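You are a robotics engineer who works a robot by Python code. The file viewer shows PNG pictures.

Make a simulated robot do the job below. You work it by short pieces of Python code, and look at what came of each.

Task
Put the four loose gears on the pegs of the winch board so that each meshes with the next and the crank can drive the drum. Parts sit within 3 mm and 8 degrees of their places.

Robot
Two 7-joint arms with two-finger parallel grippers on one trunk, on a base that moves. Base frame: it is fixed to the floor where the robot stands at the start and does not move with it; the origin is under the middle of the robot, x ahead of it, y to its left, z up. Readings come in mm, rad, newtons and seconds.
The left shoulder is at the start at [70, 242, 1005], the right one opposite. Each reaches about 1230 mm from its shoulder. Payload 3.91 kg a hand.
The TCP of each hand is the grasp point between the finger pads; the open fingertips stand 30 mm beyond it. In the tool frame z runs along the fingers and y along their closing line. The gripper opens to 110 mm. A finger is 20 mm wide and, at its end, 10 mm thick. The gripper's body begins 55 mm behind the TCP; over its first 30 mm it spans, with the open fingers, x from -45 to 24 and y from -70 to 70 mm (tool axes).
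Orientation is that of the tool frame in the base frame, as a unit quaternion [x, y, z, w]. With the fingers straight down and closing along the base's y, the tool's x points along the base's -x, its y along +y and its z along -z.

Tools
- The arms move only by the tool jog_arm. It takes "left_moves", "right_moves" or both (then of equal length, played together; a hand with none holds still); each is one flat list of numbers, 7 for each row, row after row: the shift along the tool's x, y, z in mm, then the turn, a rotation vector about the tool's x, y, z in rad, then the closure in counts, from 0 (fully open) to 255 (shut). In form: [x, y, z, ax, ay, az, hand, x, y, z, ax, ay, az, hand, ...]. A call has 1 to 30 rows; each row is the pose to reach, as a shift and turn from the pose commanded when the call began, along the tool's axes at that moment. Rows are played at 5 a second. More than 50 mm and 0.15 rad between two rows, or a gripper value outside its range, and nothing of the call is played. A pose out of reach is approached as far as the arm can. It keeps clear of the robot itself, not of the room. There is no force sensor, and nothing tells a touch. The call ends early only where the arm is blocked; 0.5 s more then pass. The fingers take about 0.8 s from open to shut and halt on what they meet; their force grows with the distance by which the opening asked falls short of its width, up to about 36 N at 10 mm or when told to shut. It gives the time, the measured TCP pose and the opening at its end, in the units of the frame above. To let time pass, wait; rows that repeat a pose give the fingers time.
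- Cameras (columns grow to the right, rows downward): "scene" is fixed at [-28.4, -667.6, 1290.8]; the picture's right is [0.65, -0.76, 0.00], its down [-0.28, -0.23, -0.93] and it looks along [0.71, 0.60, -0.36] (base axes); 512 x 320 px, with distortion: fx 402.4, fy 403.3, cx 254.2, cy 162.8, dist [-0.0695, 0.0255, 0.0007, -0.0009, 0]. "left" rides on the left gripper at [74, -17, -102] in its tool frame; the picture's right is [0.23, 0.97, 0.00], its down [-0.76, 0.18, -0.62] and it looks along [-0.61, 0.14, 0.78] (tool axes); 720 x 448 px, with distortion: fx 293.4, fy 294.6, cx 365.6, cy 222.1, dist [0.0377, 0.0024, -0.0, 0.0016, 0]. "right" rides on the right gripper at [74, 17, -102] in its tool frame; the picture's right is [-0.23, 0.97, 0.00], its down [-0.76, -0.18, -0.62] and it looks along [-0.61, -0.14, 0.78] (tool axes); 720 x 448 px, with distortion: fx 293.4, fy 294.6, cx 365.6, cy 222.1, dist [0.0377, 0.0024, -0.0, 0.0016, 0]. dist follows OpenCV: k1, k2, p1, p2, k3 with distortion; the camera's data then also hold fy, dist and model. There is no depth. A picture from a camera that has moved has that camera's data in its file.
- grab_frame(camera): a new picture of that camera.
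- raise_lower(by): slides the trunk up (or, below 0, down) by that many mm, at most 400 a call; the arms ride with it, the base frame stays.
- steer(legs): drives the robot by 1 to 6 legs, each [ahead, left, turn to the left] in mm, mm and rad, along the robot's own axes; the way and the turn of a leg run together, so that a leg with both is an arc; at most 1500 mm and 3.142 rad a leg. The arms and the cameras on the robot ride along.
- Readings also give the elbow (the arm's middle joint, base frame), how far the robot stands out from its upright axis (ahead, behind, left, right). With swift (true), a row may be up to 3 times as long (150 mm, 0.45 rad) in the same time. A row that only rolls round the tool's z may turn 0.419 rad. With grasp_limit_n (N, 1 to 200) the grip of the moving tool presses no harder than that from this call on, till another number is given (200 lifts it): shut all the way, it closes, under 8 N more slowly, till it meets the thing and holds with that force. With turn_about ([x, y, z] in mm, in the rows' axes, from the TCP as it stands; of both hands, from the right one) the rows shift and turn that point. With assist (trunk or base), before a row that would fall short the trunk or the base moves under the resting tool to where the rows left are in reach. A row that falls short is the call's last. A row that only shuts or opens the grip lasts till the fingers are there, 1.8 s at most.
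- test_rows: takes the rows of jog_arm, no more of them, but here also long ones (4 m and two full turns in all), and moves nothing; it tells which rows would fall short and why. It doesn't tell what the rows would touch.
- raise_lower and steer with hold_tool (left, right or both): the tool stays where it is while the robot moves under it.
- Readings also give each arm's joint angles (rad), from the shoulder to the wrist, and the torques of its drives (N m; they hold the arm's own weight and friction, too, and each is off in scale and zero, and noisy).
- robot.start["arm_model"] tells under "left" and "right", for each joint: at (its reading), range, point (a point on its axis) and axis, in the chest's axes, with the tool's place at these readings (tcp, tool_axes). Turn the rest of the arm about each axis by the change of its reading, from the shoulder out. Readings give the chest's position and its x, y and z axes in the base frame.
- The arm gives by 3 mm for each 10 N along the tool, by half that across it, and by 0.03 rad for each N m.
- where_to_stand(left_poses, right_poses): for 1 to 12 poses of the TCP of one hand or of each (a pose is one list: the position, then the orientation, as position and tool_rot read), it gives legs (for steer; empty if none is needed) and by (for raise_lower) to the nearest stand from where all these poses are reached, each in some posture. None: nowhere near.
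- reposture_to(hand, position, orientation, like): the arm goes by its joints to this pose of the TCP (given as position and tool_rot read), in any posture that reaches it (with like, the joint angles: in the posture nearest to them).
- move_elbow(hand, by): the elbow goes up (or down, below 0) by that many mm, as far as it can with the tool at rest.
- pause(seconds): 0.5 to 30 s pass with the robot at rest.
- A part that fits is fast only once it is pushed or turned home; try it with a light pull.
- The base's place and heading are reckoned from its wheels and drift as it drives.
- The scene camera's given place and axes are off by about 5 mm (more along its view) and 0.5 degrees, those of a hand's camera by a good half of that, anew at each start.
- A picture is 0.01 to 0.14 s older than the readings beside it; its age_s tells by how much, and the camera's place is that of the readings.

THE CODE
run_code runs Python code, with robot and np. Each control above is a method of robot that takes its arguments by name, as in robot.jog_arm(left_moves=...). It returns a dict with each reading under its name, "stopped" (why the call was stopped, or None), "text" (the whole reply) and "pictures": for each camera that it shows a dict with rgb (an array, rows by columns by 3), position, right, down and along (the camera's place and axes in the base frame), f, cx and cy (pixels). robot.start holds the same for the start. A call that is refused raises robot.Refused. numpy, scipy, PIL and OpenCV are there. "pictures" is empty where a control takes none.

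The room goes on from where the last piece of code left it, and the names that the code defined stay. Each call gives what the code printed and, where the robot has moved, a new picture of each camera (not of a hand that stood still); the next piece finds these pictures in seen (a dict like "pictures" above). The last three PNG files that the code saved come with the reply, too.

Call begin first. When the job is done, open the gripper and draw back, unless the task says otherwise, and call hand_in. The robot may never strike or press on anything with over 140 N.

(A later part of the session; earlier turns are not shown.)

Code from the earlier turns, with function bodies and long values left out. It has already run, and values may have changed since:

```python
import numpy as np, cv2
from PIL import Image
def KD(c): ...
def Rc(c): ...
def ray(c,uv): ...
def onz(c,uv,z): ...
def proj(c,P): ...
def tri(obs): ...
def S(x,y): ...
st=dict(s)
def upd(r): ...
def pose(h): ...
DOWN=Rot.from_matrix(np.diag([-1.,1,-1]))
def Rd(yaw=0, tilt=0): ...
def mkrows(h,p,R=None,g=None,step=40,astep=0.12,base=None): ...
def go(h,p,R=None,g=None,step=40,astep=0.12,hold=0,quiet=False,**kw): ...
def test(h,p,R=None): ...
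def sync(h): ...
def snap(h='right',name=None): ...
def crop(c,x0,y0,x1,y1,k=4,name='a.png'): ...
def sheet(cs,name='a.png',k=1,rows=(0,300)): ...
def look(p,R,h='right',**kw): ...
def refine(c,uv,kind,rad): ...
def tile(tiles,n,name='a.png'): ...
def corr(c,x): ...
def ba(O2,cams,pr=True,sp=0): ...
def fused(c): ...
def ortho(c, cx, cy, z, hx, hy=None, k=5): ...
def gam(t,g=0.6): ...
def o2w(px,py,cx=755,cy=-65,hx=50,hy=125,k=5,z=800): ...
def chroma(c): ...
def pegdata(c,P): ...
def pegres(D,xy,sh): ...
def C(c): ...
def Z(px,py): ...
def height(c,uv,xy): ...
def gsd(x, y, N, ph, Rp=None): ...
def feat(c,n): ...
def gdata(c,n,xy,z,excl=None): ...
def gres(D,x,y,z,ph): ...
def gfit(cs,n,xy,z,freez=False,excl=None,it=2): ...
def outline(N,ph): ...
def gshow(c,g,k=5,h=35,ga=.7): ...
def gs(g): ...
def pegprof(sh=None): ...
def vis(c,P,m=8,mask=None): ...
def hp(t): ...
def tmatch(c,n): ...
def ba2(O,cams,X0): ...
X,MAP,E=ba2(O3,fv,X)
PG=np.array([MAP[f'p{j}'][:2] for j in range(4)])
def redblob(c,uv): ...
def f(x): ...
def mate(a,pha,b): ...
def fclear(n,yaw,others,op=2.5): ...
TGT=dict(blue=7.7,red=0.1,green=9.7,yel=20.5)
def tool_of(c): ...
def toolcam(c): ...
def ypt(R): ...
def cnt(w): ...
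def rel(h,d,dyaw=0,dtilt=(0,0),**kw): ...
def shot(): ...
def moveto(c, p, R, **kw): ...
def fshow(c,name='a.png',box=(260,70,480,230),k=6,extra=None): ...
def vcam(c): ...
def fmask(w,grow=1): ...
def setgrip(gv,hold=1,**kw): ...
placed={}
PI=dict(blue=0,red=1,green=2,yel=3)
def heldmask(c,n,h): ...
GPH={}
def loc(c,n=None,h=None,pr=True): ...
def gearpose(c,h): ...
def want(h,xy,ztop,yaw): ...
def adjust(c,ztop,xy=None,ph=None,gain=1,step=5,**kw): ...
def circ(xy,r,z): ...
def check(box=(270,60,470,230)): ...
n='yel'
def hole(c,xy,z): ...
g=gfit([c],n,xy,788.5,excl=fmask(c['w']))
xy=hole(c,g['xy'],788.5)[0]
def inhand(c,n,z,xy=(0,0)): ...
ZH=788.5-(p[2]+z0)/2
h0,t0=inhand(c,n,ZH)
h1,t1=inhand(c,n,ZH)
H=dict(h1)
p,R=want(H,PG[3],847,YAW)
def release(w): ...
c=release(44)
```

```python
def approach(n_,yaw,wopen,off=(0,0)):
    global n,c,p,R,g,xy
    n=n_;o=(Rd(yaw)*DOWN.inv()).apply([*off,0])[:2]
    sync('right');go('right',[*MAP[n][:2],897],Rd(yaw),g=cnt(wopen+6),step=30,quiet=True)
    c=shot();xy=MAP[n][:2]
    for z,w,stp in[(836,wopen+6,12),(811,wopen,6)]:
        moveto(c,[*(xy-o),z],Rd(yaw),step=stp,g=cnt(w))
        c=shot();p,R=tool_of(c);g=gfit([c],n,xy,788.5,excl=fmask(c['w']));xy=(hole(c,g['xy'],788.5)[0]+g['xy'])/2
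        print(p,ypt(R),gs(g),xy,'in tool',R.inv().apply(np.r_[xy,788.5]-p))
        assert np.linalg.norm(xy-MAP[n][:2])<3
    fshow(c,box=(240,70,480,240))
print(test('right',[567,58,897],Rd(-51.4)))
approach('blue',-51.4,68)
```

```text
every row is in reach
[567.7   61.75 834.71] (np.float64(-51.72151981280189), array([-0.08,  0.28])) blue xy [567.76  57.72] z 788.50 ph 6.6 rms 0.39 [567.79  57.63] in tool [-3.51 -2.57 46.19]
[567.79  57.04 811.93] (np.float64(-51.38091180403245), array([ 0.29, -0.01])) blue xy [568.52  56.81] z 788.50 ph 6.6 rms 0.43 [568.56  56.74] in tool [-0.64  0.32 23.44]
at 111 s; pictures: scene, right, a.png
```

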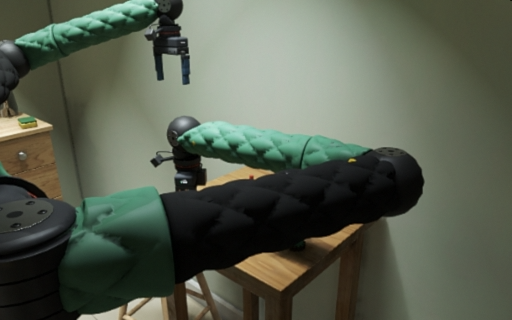

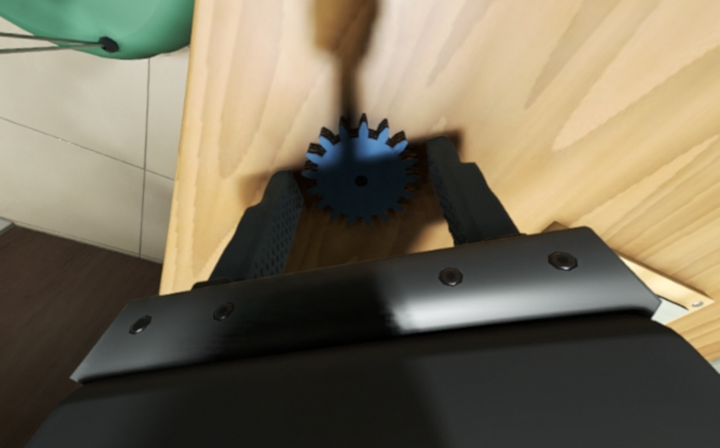

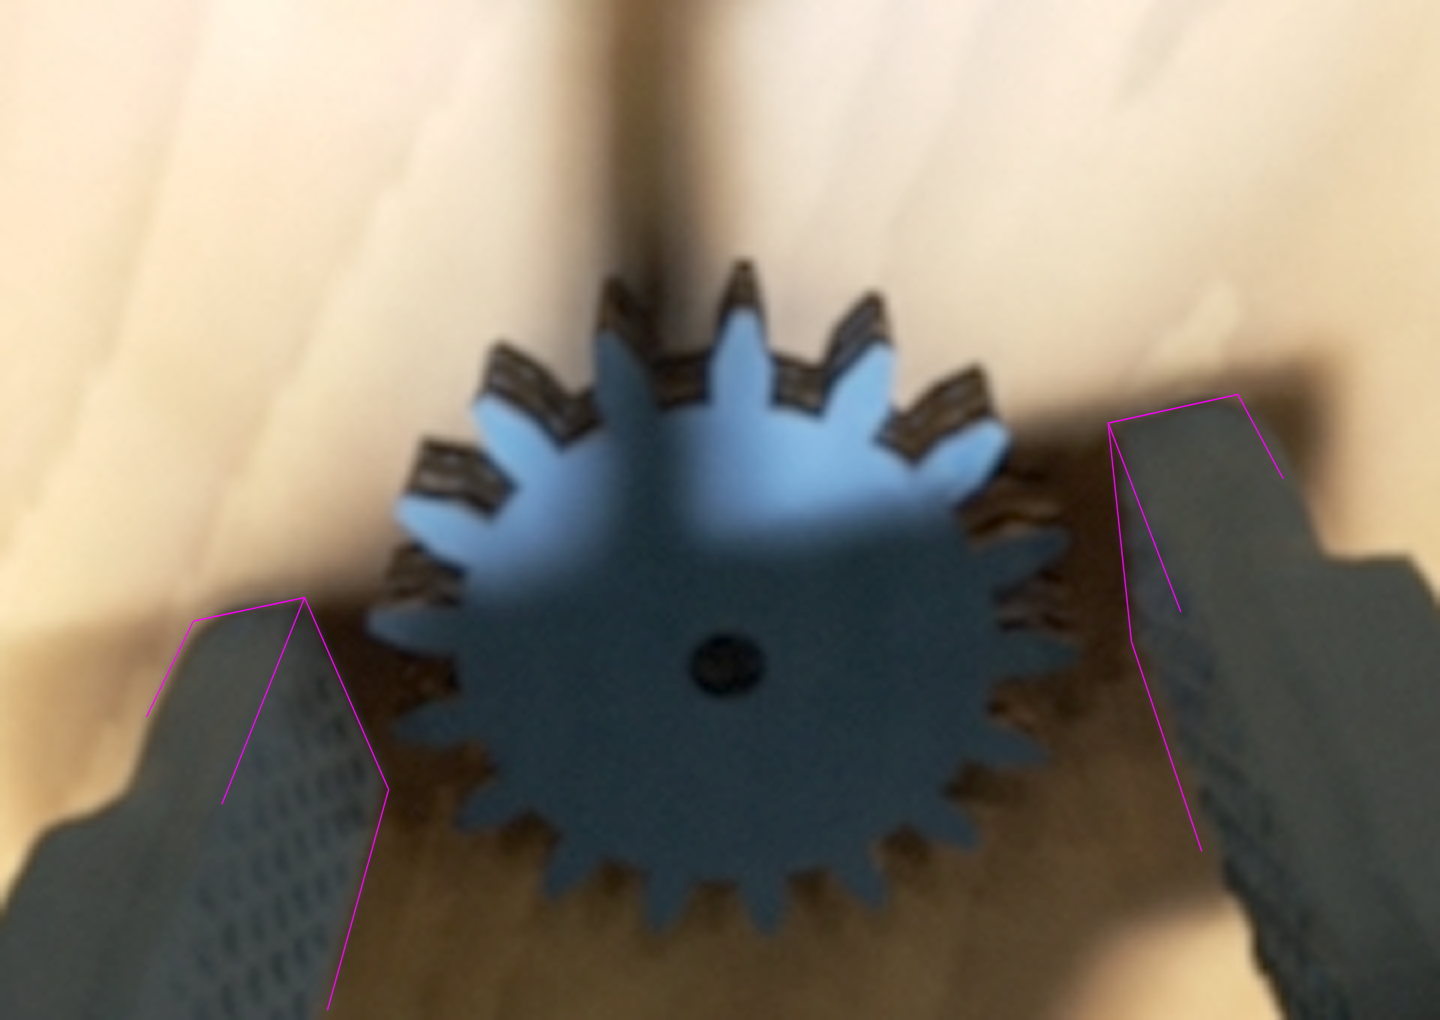

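```python
def grasp(dz=0):
    global c,h0,h1,H,ZH
    z0=p[2]+dz
    if dz: rel('right',[0,0,dz])
    setgrip(255,hold=2,grasp_limit_n=20)
    c=shot();p1,R1=tool_of(c);print(p1,ypt(R1),st['right_width'])
    ZH=788.5-(p1[2]+z0)/2
    h0,t0=inhand(c,n,ZH);print(gs(h0),h0['hole'])
    rel('right',[0,0,25],step=8);rel('right',[0,0,60],step=20)
    c=shot();h1,t1=inhand(c,n,ZH);print(gs(h1),h1['hole'],st['right_width'])
    tile([t0,t1],2)
    H=dict(h1);H['xy']=(h1['fit']+h1['hole'][0])/2
grasp(-0.8)
```

```text
[567.22  56.79 811.6 ] (np.float64(-51.40165288148842), array([-0.03,  0.09])) 55.7
blue xy [0.04 0.22] z -22.87 ph 15.6 rms 0.44 (array([0.24, 0.15]), np.float64(3.2031846275676608))
blue xy [-0.21  0.26] z -22.87 ph 15.8 rms 0.45 (array([0.3 , 0.17]), np.float64(3.2194334713836574)) 55.7
at 116 s; pictures: scene, right, a.png
```

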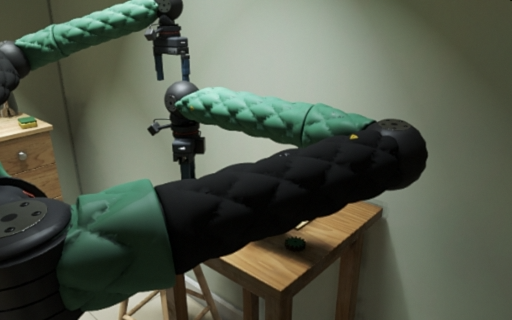

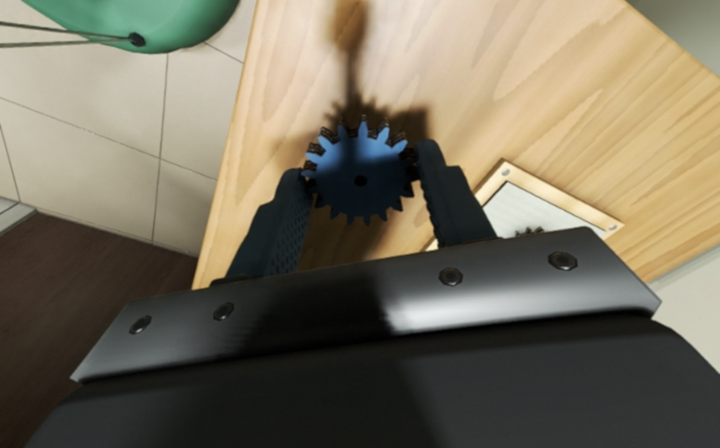

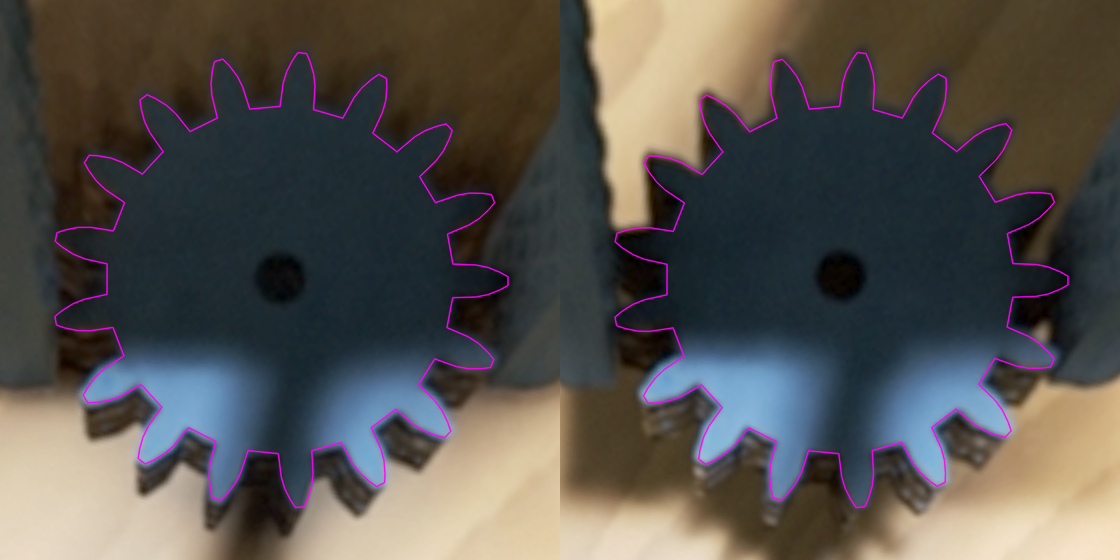

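```python
print(mate('crank',19.25,'blue'),mate('red',44.85,'blue'))
TGT['blue']=7.85
YAW=7.85-15.75-4*360/17;print(YAW)
p,R=want(H,PG[0]+[-2,-2],876,YAW);print(test('right',p,R))
moveto(c,p,R,step=25)
c=shot();p,R=want(H,PG[0],858,YAW);moveto(c,p,R,step=8)
c=check(box=(250,30,490,230))
```

```text
7.8604877554793475 7.839680638604477
-92.60588235294118
every row is in reach
   crank xy [757.58  20.49] z 805.70 ph 19.0 rms 0.24 vis 1.0
   yel xy [ 742.89 -112.77] z 806.00 ph 20.4 rms 0.44 vis 0.58
loc shift [-0.79 -0.57  0.03] {'crank': [-0.2, 0.3], 'yel': [0.3, -0.4]}
gear (array([734.15, -19.24, 856.78]), np.float64(7.609120200906844), array([-0.33,  0.18])) peg [734.39 -19.92] w 55.7
in hand blue xy [-0.13  0.39] z -22.87 ph 15.6 rms 0.44
at 120 s; pictures: scene, right, a.png
```

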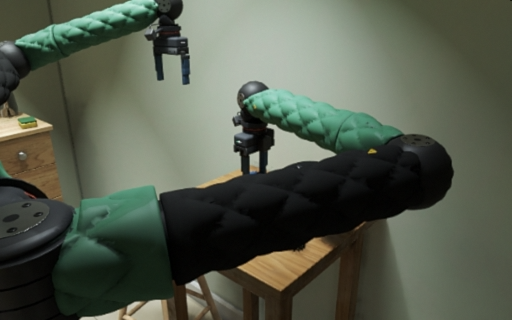

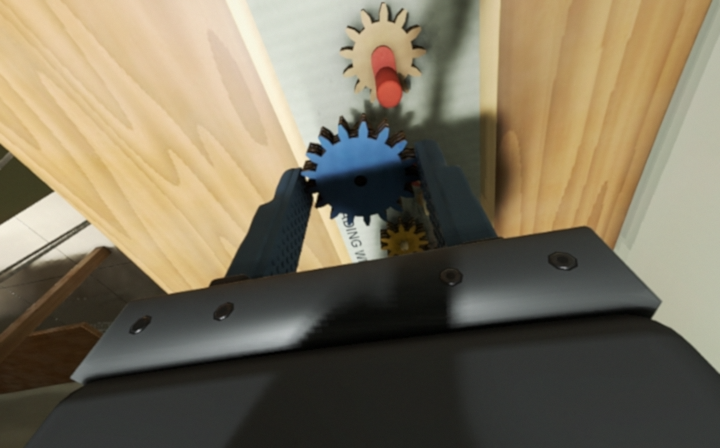

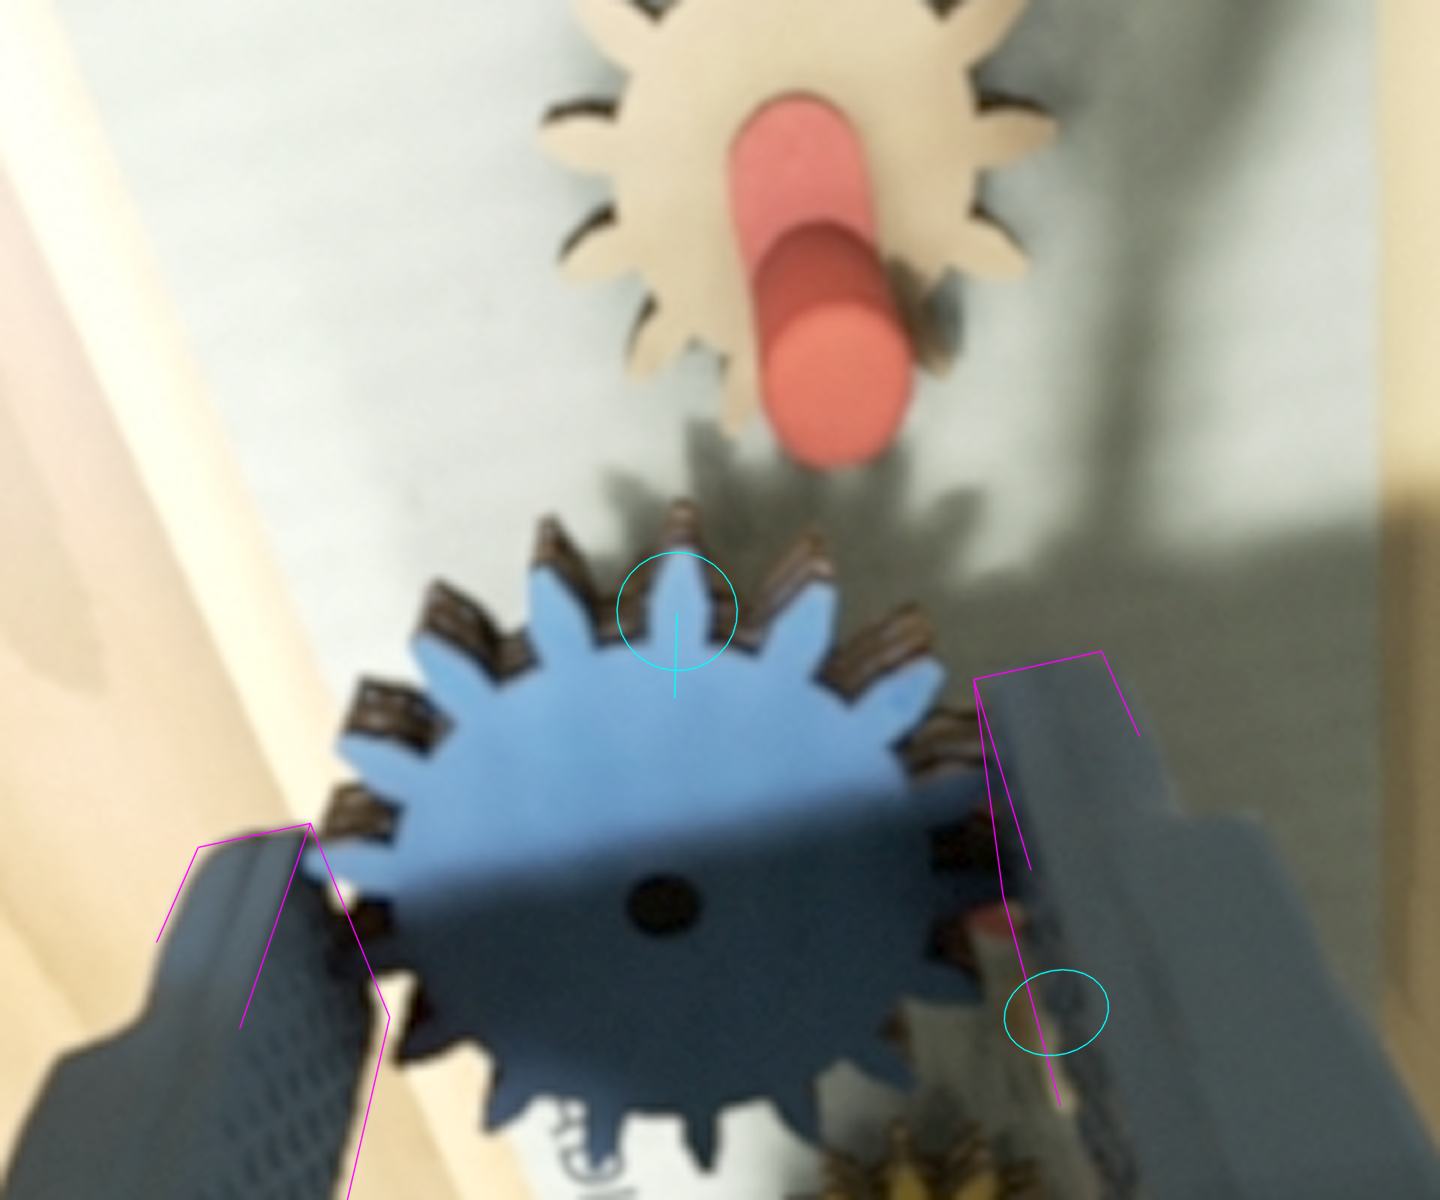

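```python
adjust(c,830.5,gain=.7,step=4);c=check(box=(250,30,490,230))
```

```text
adjust [  0.17  -0.47 -26.28] 0.24
   crank xy [757.09  20.46] z 805.70 ph 18.9 rms 0.25 vis 0.92
loc shift [-0.43 -0.55  0.15] {'crank': [-0.1, 0.2]}
gear (array([733.68, -19.56, 830.48]), np.float64(7.591291295094507), array([-0.35,  0.21])) peg [734.39 -19.92] w 55.7
in hand blue xy [-0.09  0.48] z -22.87 ph 15.7 rms 0.47
at 122 s; pictures: scene, right, a.png
```

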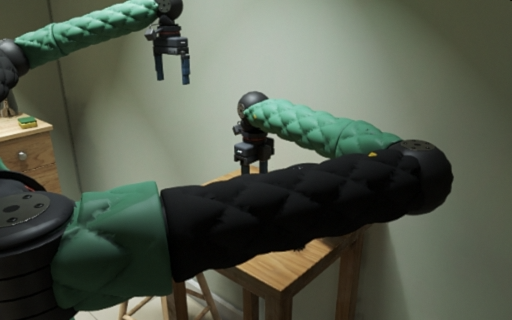

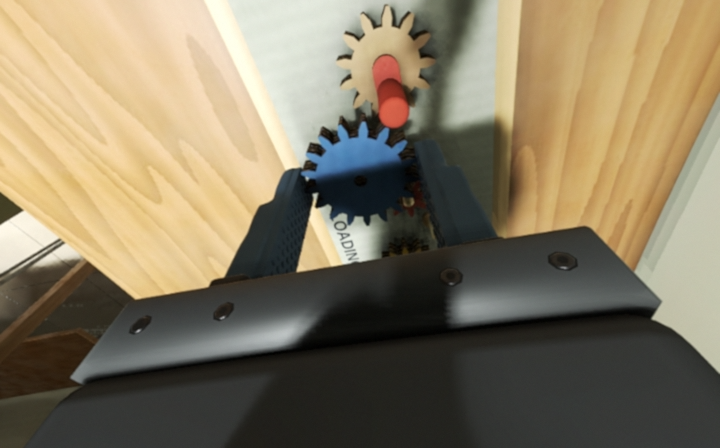

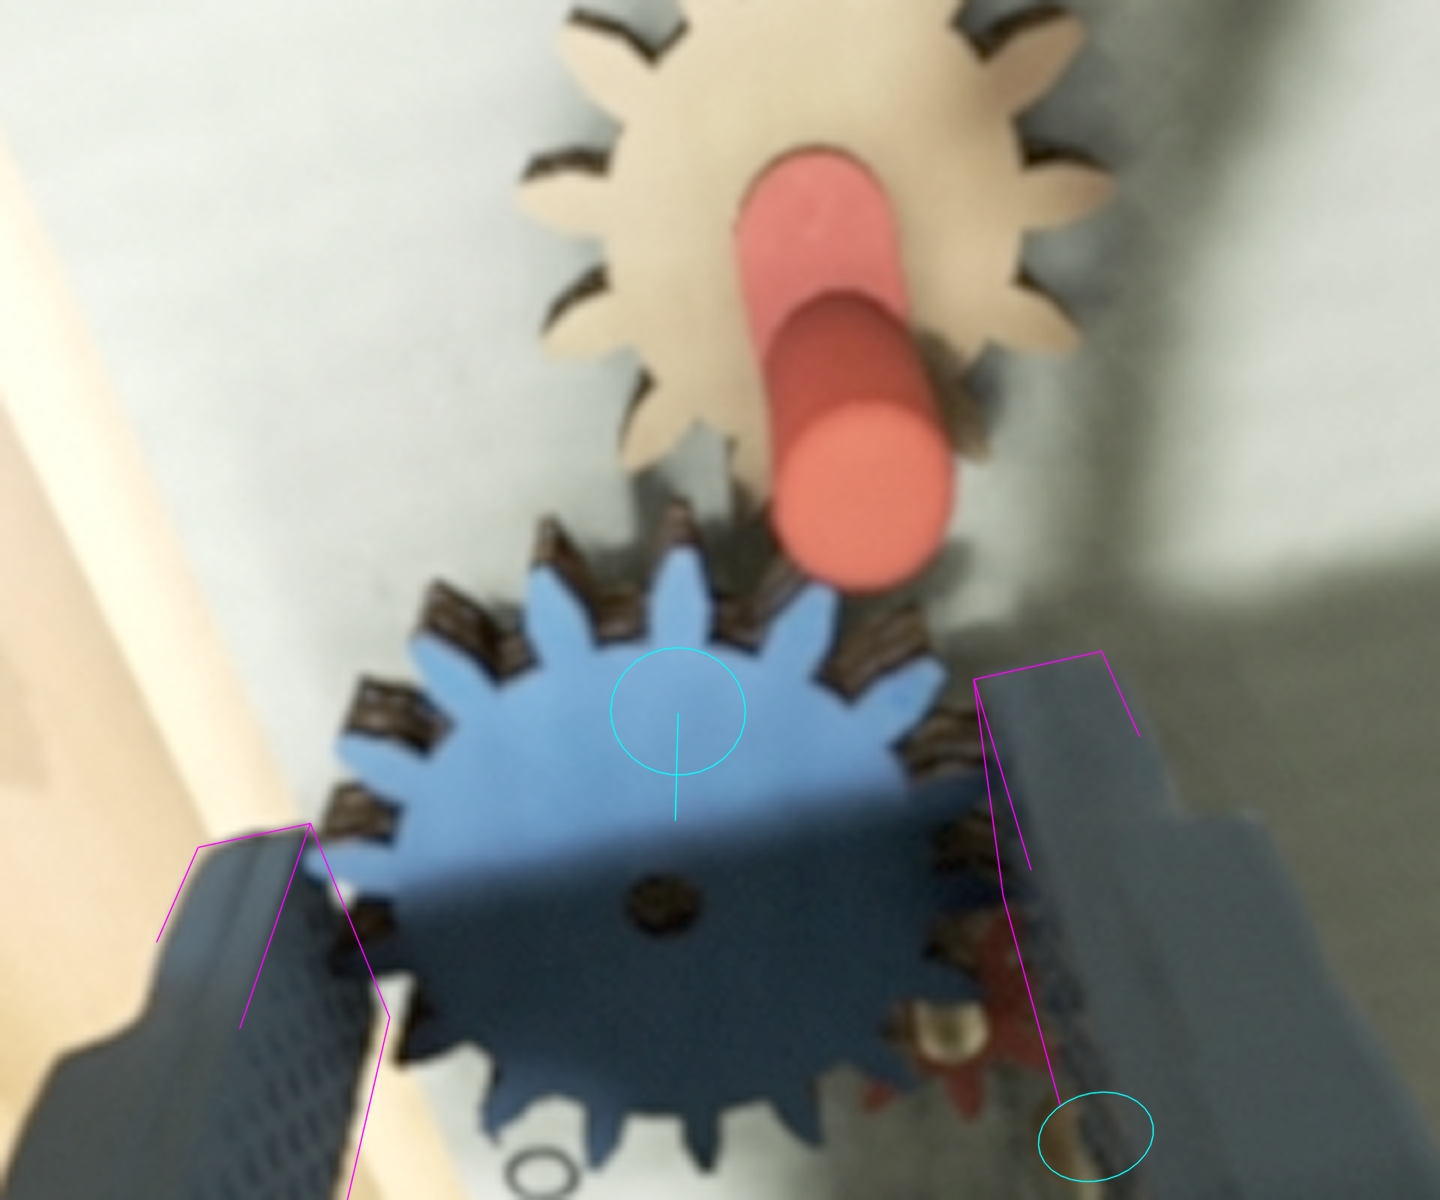

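```python
adjust(c,828.5,gain=.9,step=2);rel('right',[0,0,-13.5],step=2);c=check(box=(250,30,490,230))
```

```text
adjust [ 0.64 -0.32 -1.98] 0.26
   crank xy [756.4   19.72] z 805.70 ph 18.8 rms 0.26 vis 0.83
loc shift [ 0.18  0.09 -0.02] {'crank': [0.0, -0.0]}
gear (array([734.39, -20.91, 815.11]), np.float64(8.135796866997978), array([0.02, 0.46])) peg [734.39 -19.92] w 55.7
in hand blue xy [-0.06  0.29] z -22.87 ph 15.6 rms 0.60
at 125 s; pictures: scene, right, a.png
```

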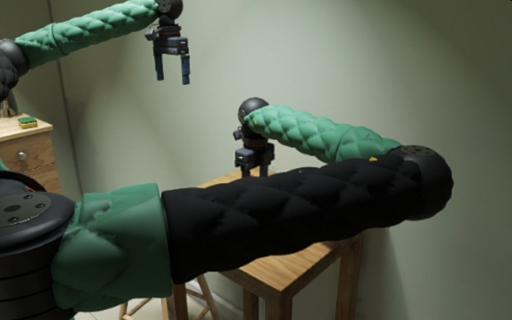

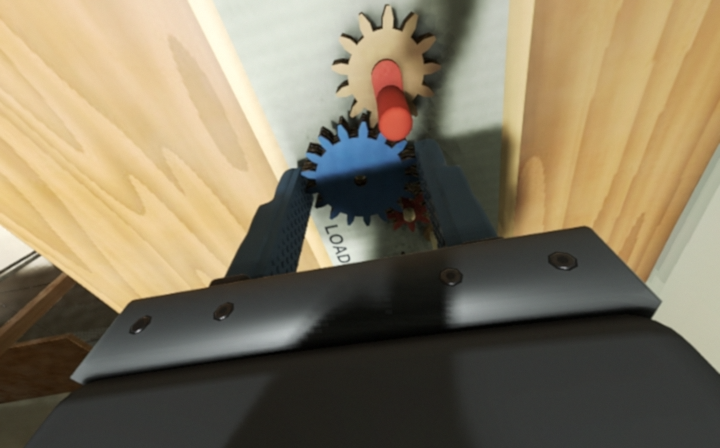

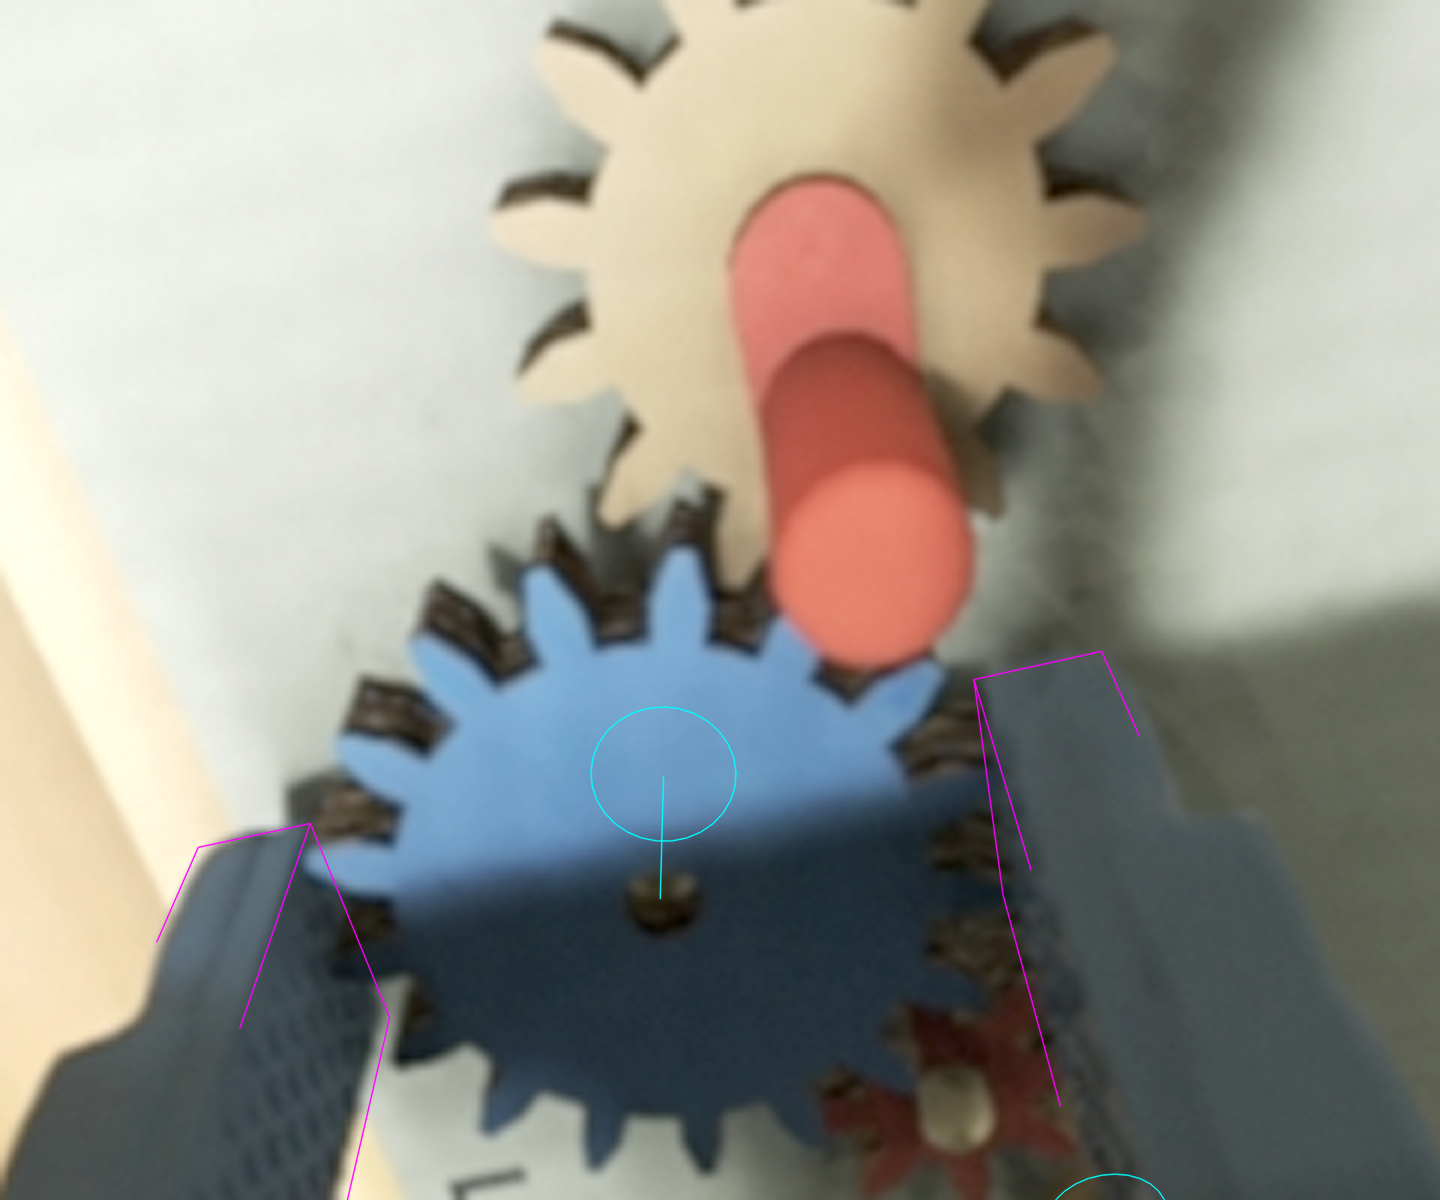

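```python
adjust(c,806.2,gain=.6,step=2);c=check(box=(250,30,490,240))
```

```text
adjust [ 0.    0.6  -8.91] -0.29
   crank xy [757.01  20.31] z 805.70 ph 18.8 rms 0.27 vis 0.75
   red xy [753.93 -51.87] z 806.00 ph 0.1 rms 0.28 vis 0.5
loc shift [-0.36 -0.42  0.2 ] {'crank': [-0.1, 0.1], 'red': [0.2, 0.2]}
gear (array([733.79, -20.65, 805.49]), np.float64(8.091446831590517), array([0.16, 0.37])) peg [734.39 -19.92] w 55.7
in hand blue xy [-0.1   0.03] z -22.87 ph 15.6 rms 0.68
at 127 s; pictures: scene, right, a.png
```

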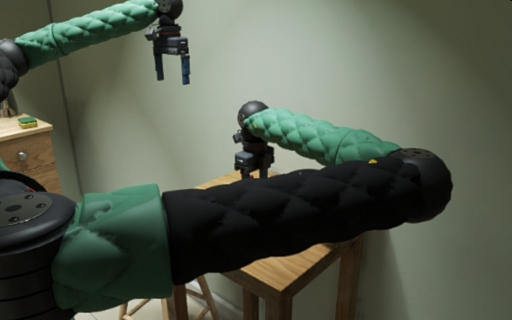

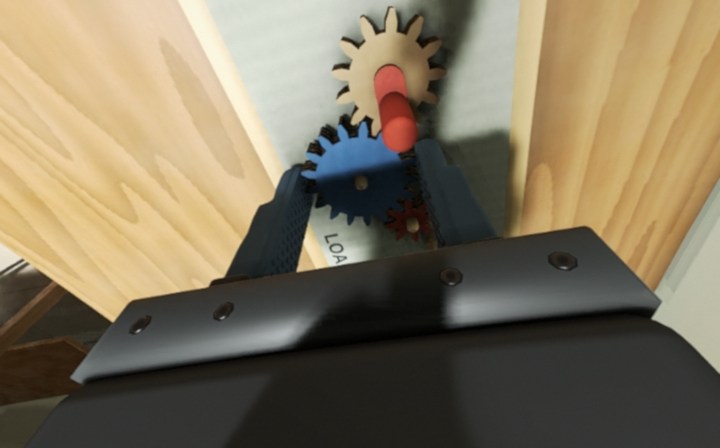

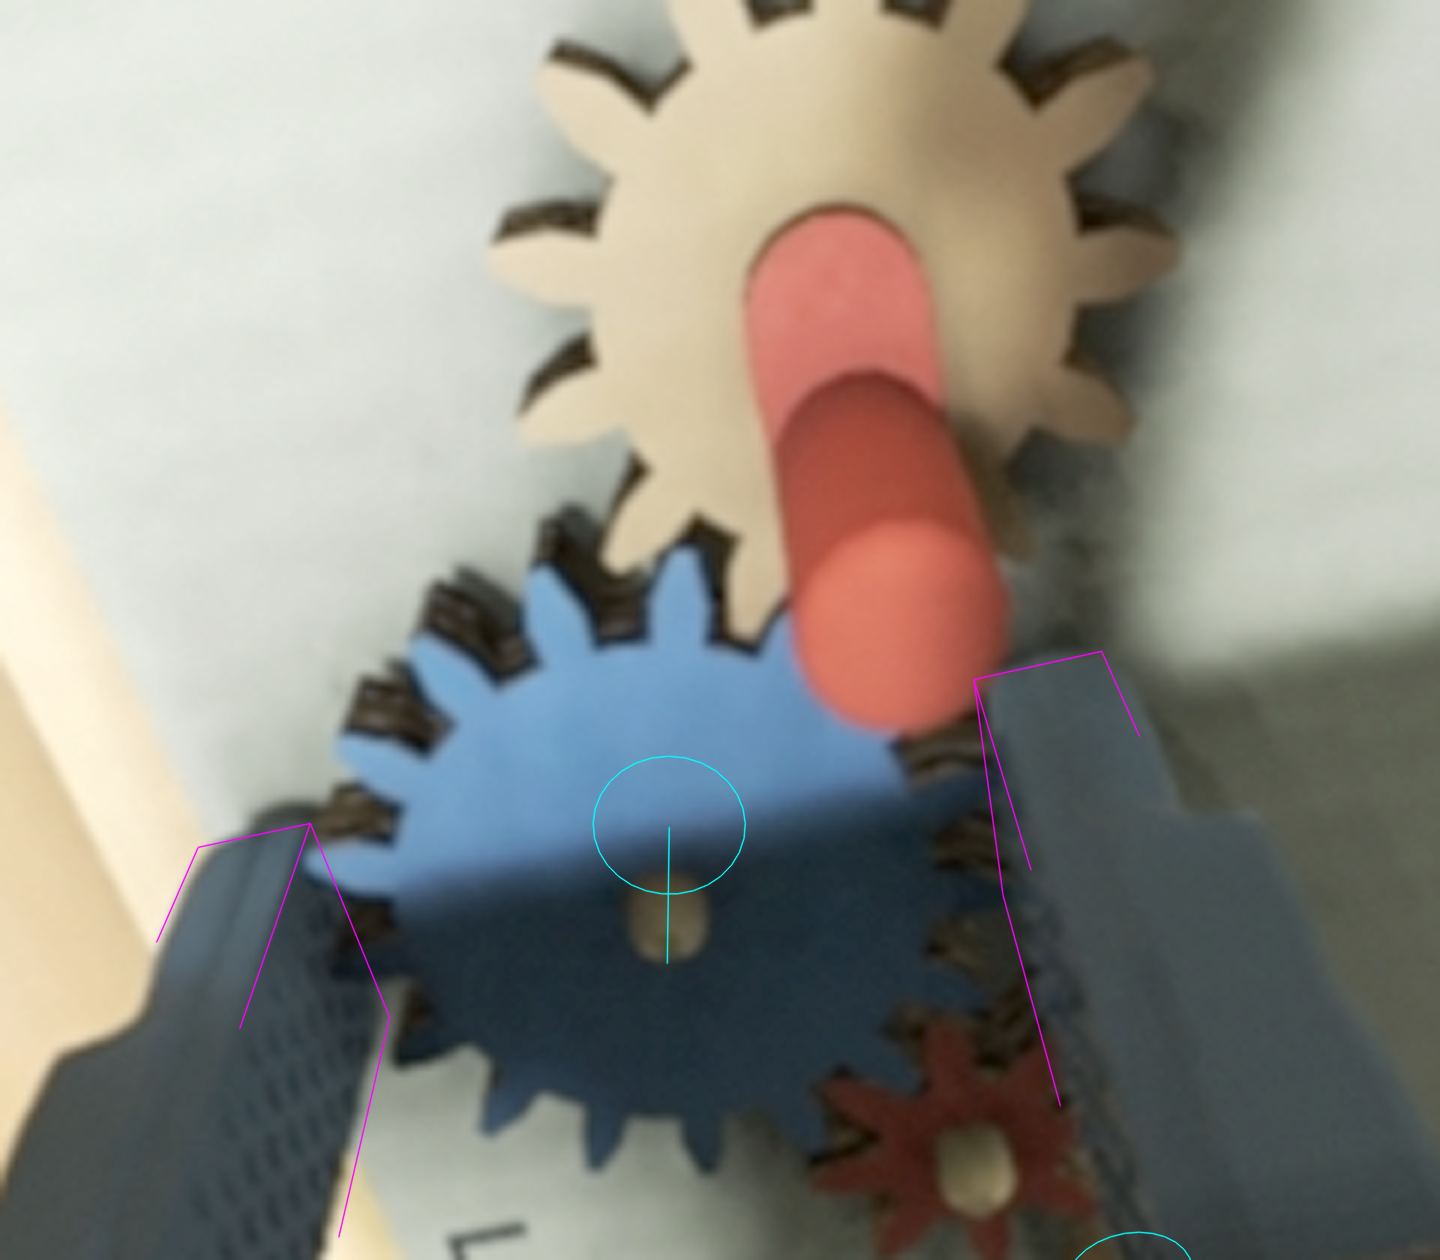

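```python
c=release(63)
moveto(c,[755,-85,905],Rd(-93),g=cnt(70),step=25)
c=loc(shot());print(GPH)
print('green from red',mate('red',GPH['red'],'green'),'from yellow',mate('yel',GPH['yel'],'green'))
Image.fromarray(gam(ortho(c,750,-65,806,45,110,k=6),.8)).save('b.png')
```

```text
w 62.6
after release blue xy [-0.95  1.03] z -22.87 ph 15.6 rms 0.70
blue xy [733.97 -19.77] z 806.00 ph 8.0 rms 0.70
   crank xy [756.76  19.94] z 805.70 ph 19.1 rms 0.52 vis 1.0
   red xy [753.7  -52.56] z 806.00 ph 44.9 rms 0.33 vis 1.0
   yel xy [ 742.35 -112.94] z 806.00 ph 20.0 rms 0.49 vis 1.0
   blue xy [734.46 -19.63] z 806.00 ph 7.8 rms 0.58 vis 1.0
loc shift [-0.1  -0.    0.11] {'t1': [-0.0, 0.0], 't2': [-0.1, 0.1], 'red': [0.1, -0.0], 'yel': [0.1, -0.0]}
blue xy [734.35 -19.67] z 806.00 ph 7.8 rms 0.58
   drum xy [ 749.57 -145.47] z 806.30 ph 9.2 rms 0.70 vis 1.0
   red xy [753.13 -51.99] z 806.00 ph 0.2 rms 0.37 vis 1.0
   yel xy [ 741.68 -112.28] z 806.00 ph 20.0 rms 0.48 vis 1.0
   blue xy [733.9  -19.79] z 806.00 ph 7.6 rms 0.51 vis 0.67
loc shift [ 0.54 -0.4  -0.04] {'t1': [-0.0, -0.3], 't2': [-0.1, -0.1], 't3': [-0.1, -0.2], 't4': [-0.0, -0.1], 'p2': [0.2, 0.1], 'red': [-0.0, 0.4], 'yel': [0.2, 0.4]}
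{'crank': np.float64(18.8133754914721), 'red': np.float64(0.22719649908164752), 'yel': np.float64(19.96482076217049)}
green from red 9.679443146484537 from yellow 10.161868898396634
at 133 s; pictures: scene, right, a.png, b.png
```

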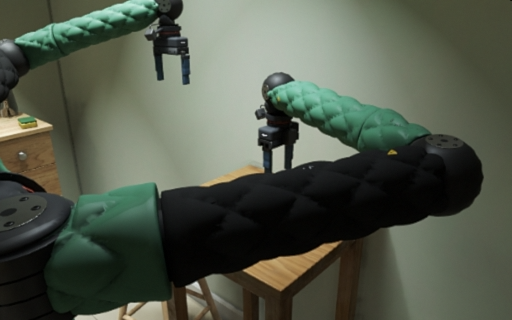

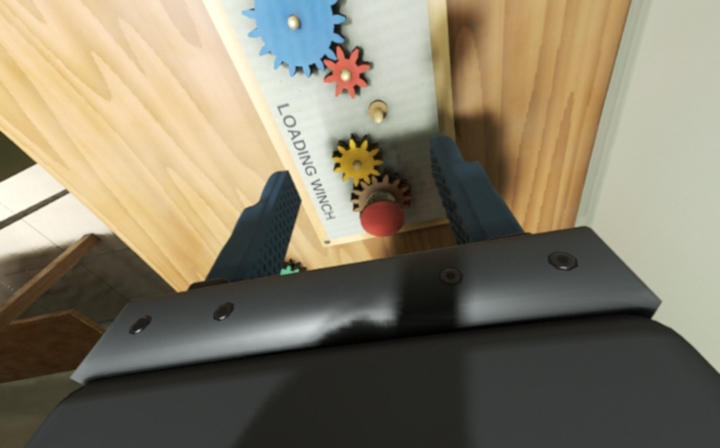

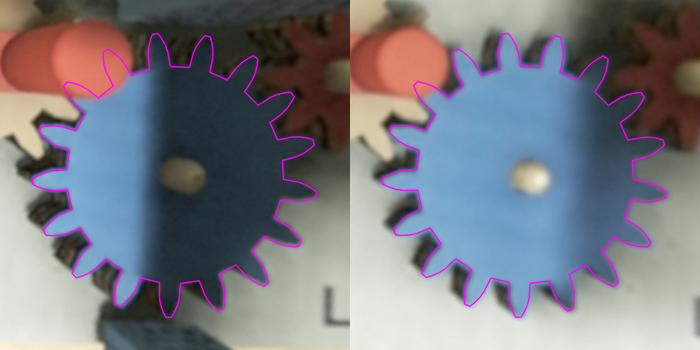

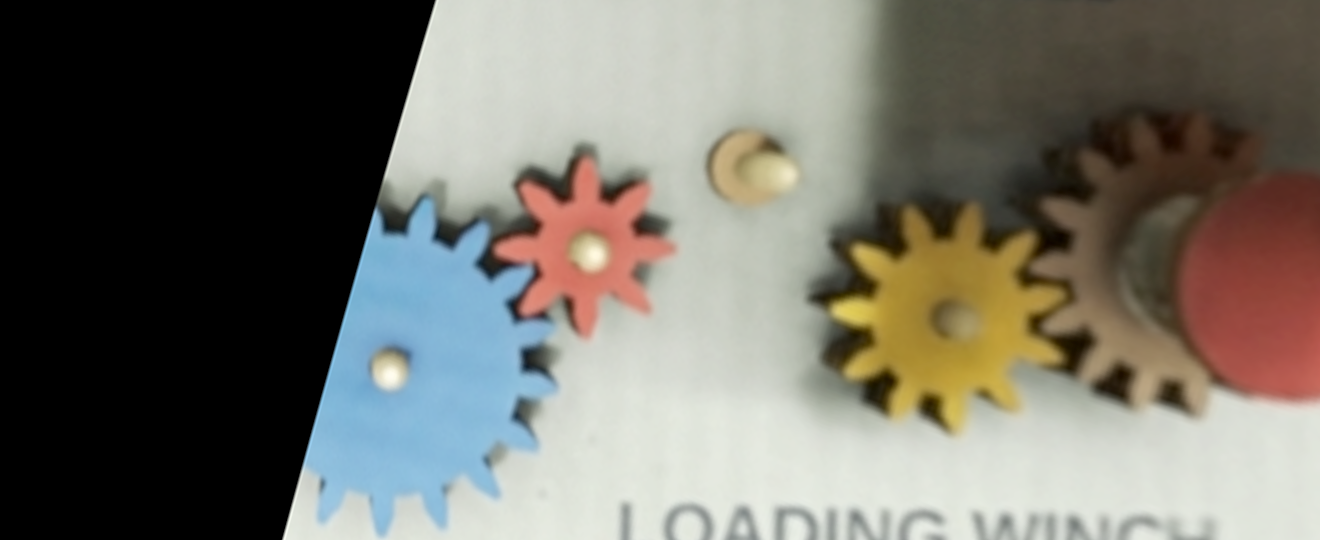

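```python
TGT['green']=9.9
print(test('right',[619,-235,897],Rd(-47.7)))
approach('green',-47.7,59,off=(2.5,0))
```

```text
every row is in reach
[ 618.07 -234.05  836.28] (np.float64(-47.79156552626159), array([-0.11,  0.06])) green xy [ 620.37 -236.75] z 788.50 ph 3.6 rms 0.33 [ 620.45 -236.89] in tool [-3.8  -0.11 47.77]
[ 618.33 -234.9   810.73] (np.float64(-47.70473212868919), array([-0.09, -0.14])) green xy [ 619.39 -235.86] z 788.50 ph 3.8 rms 0.33 [ 619.49 -236.02] in tool [-1.6   0.17 22.23]
at 139 s; pictures: scene, right, a.png
```

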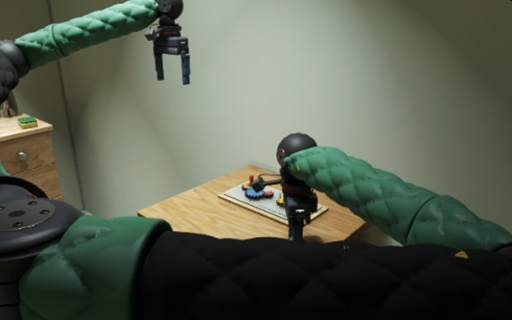

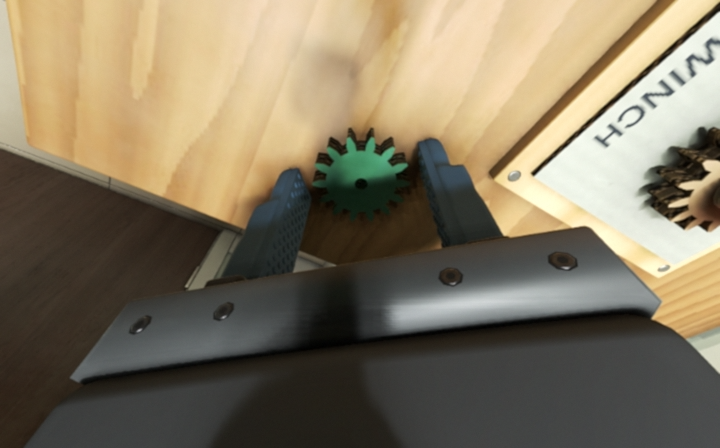

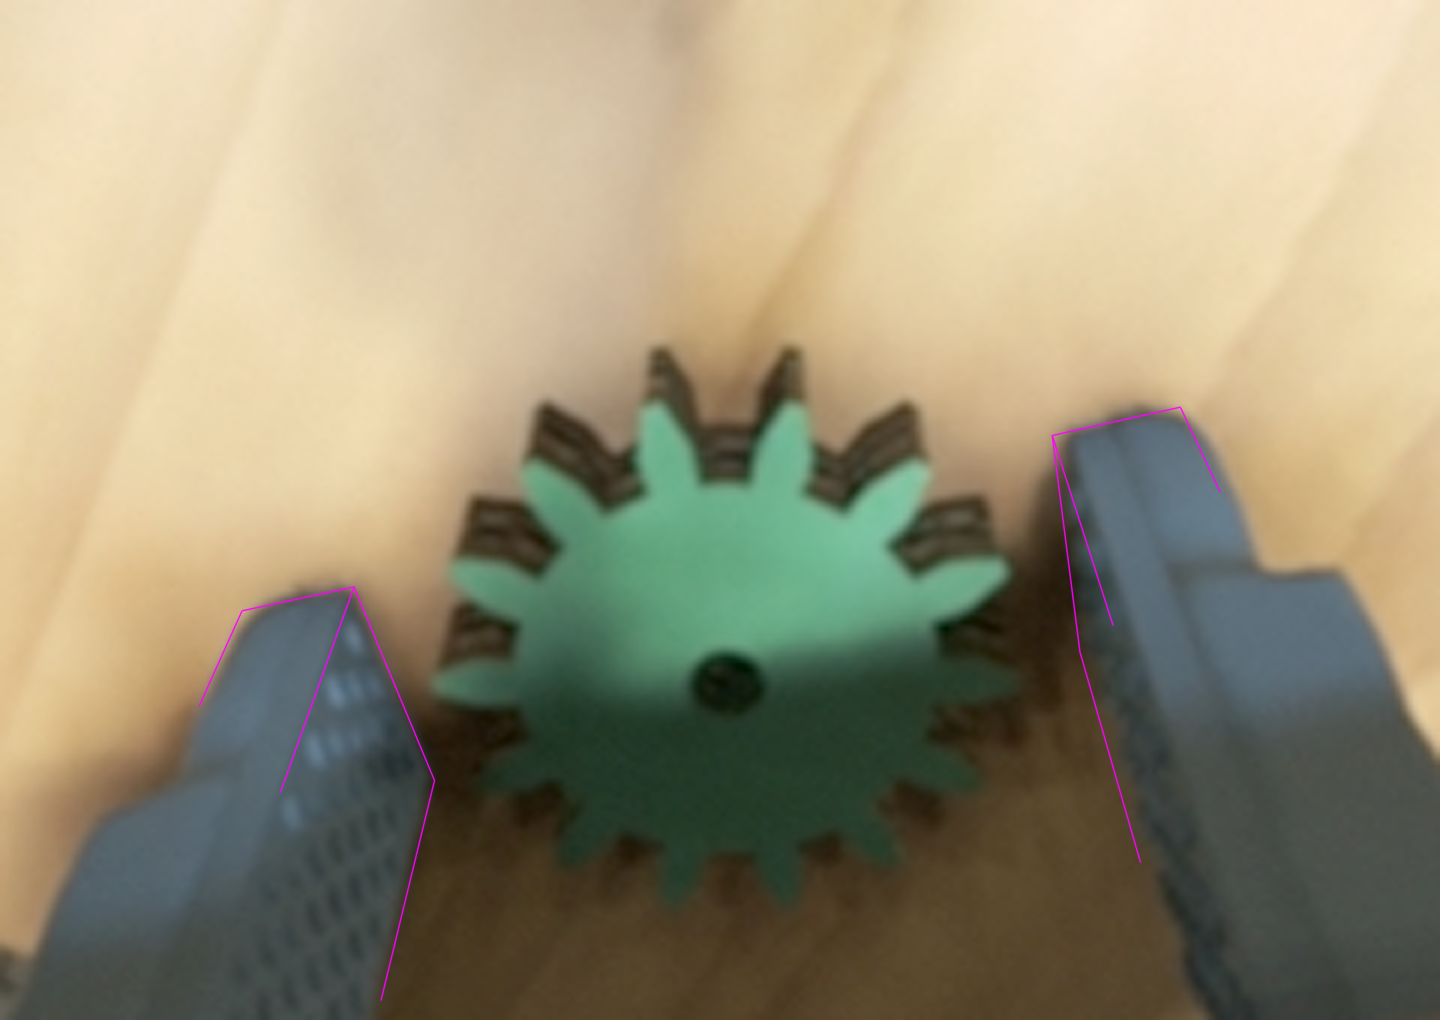

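```python
rel('right',(Rd(-47.7)*DOWN.inv()).apply([-1.0,0,0]))
grasp()
```

```text
[ 616.88 -234.32  812.69] (np.float64(-47.707445376072684), array([-0.01, -0.02])) 46.2
green xy [3.33 0.05] z -23.21 ph 0.1 rms 0.35 (array([3.67, 0.01]), np.float64(3.141885656712246))
green xy [3.27 0.06] z -23.21 ph 0.1 rms 0.35 (array([ 3.81, -0.02]), np.float64(3.0937309468860357)) 46.2
at 145 s; pictures: scene, right, a.png
```

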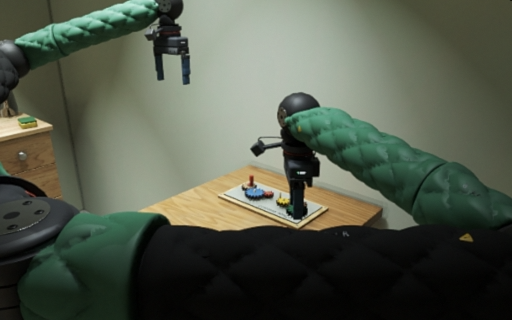

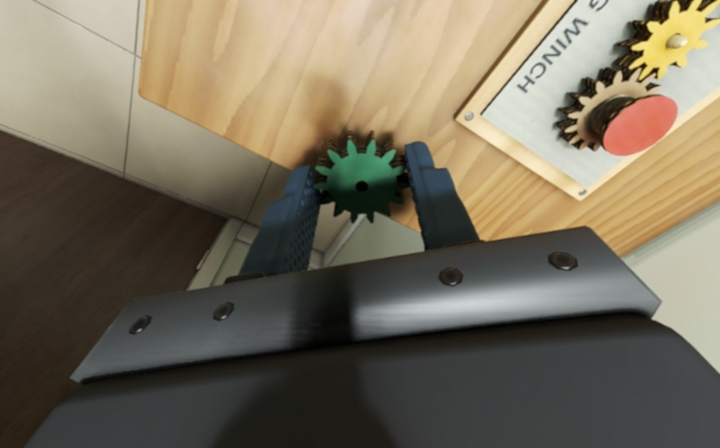

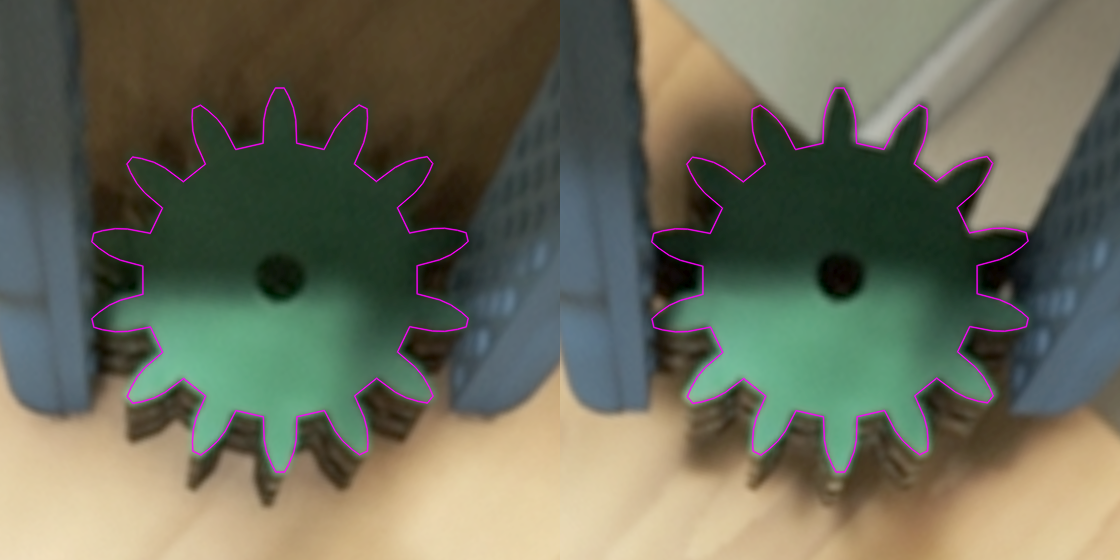

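```python
H['xy']=np.array([3.1,0.03])
YAW=9.9-0.1-4*360/14
p,R=want(H,PG[2],874,YAW);print(test('right',p,R))
moveto(c,p,R,step=25)
c=shot();p,R=want(H,PG[2],840,YAW);moveto(c,p,R,step=8)
c=check(box=(250,40,490,240))
```

```text
every row is in reach
   red xy [753.29 -52.34] z 806.00 ph 0.2 rms 0.40 vis 1.0
   blue xy [733.97 -19.84] z 806.00 ph 7.7 rms 0.48 vis 0.67
loc shift [ 0.32 -0.13 -0.17] {'t1': [0.0, -0.3], 'red': [0.1, 0.4], 'blue': [-0.0, -0.1]}
gear (array([766.23, -83.28, 839.71]), np.float64(9.90398712729096), array([-0.29, -0.23])) peg [766.57 -83.68] w 46.2
in hand green xy [3.29 0.06] z -23.21 ph 25.5 rms 0.42
at 149 s; pictures: scene, right, a.png
```

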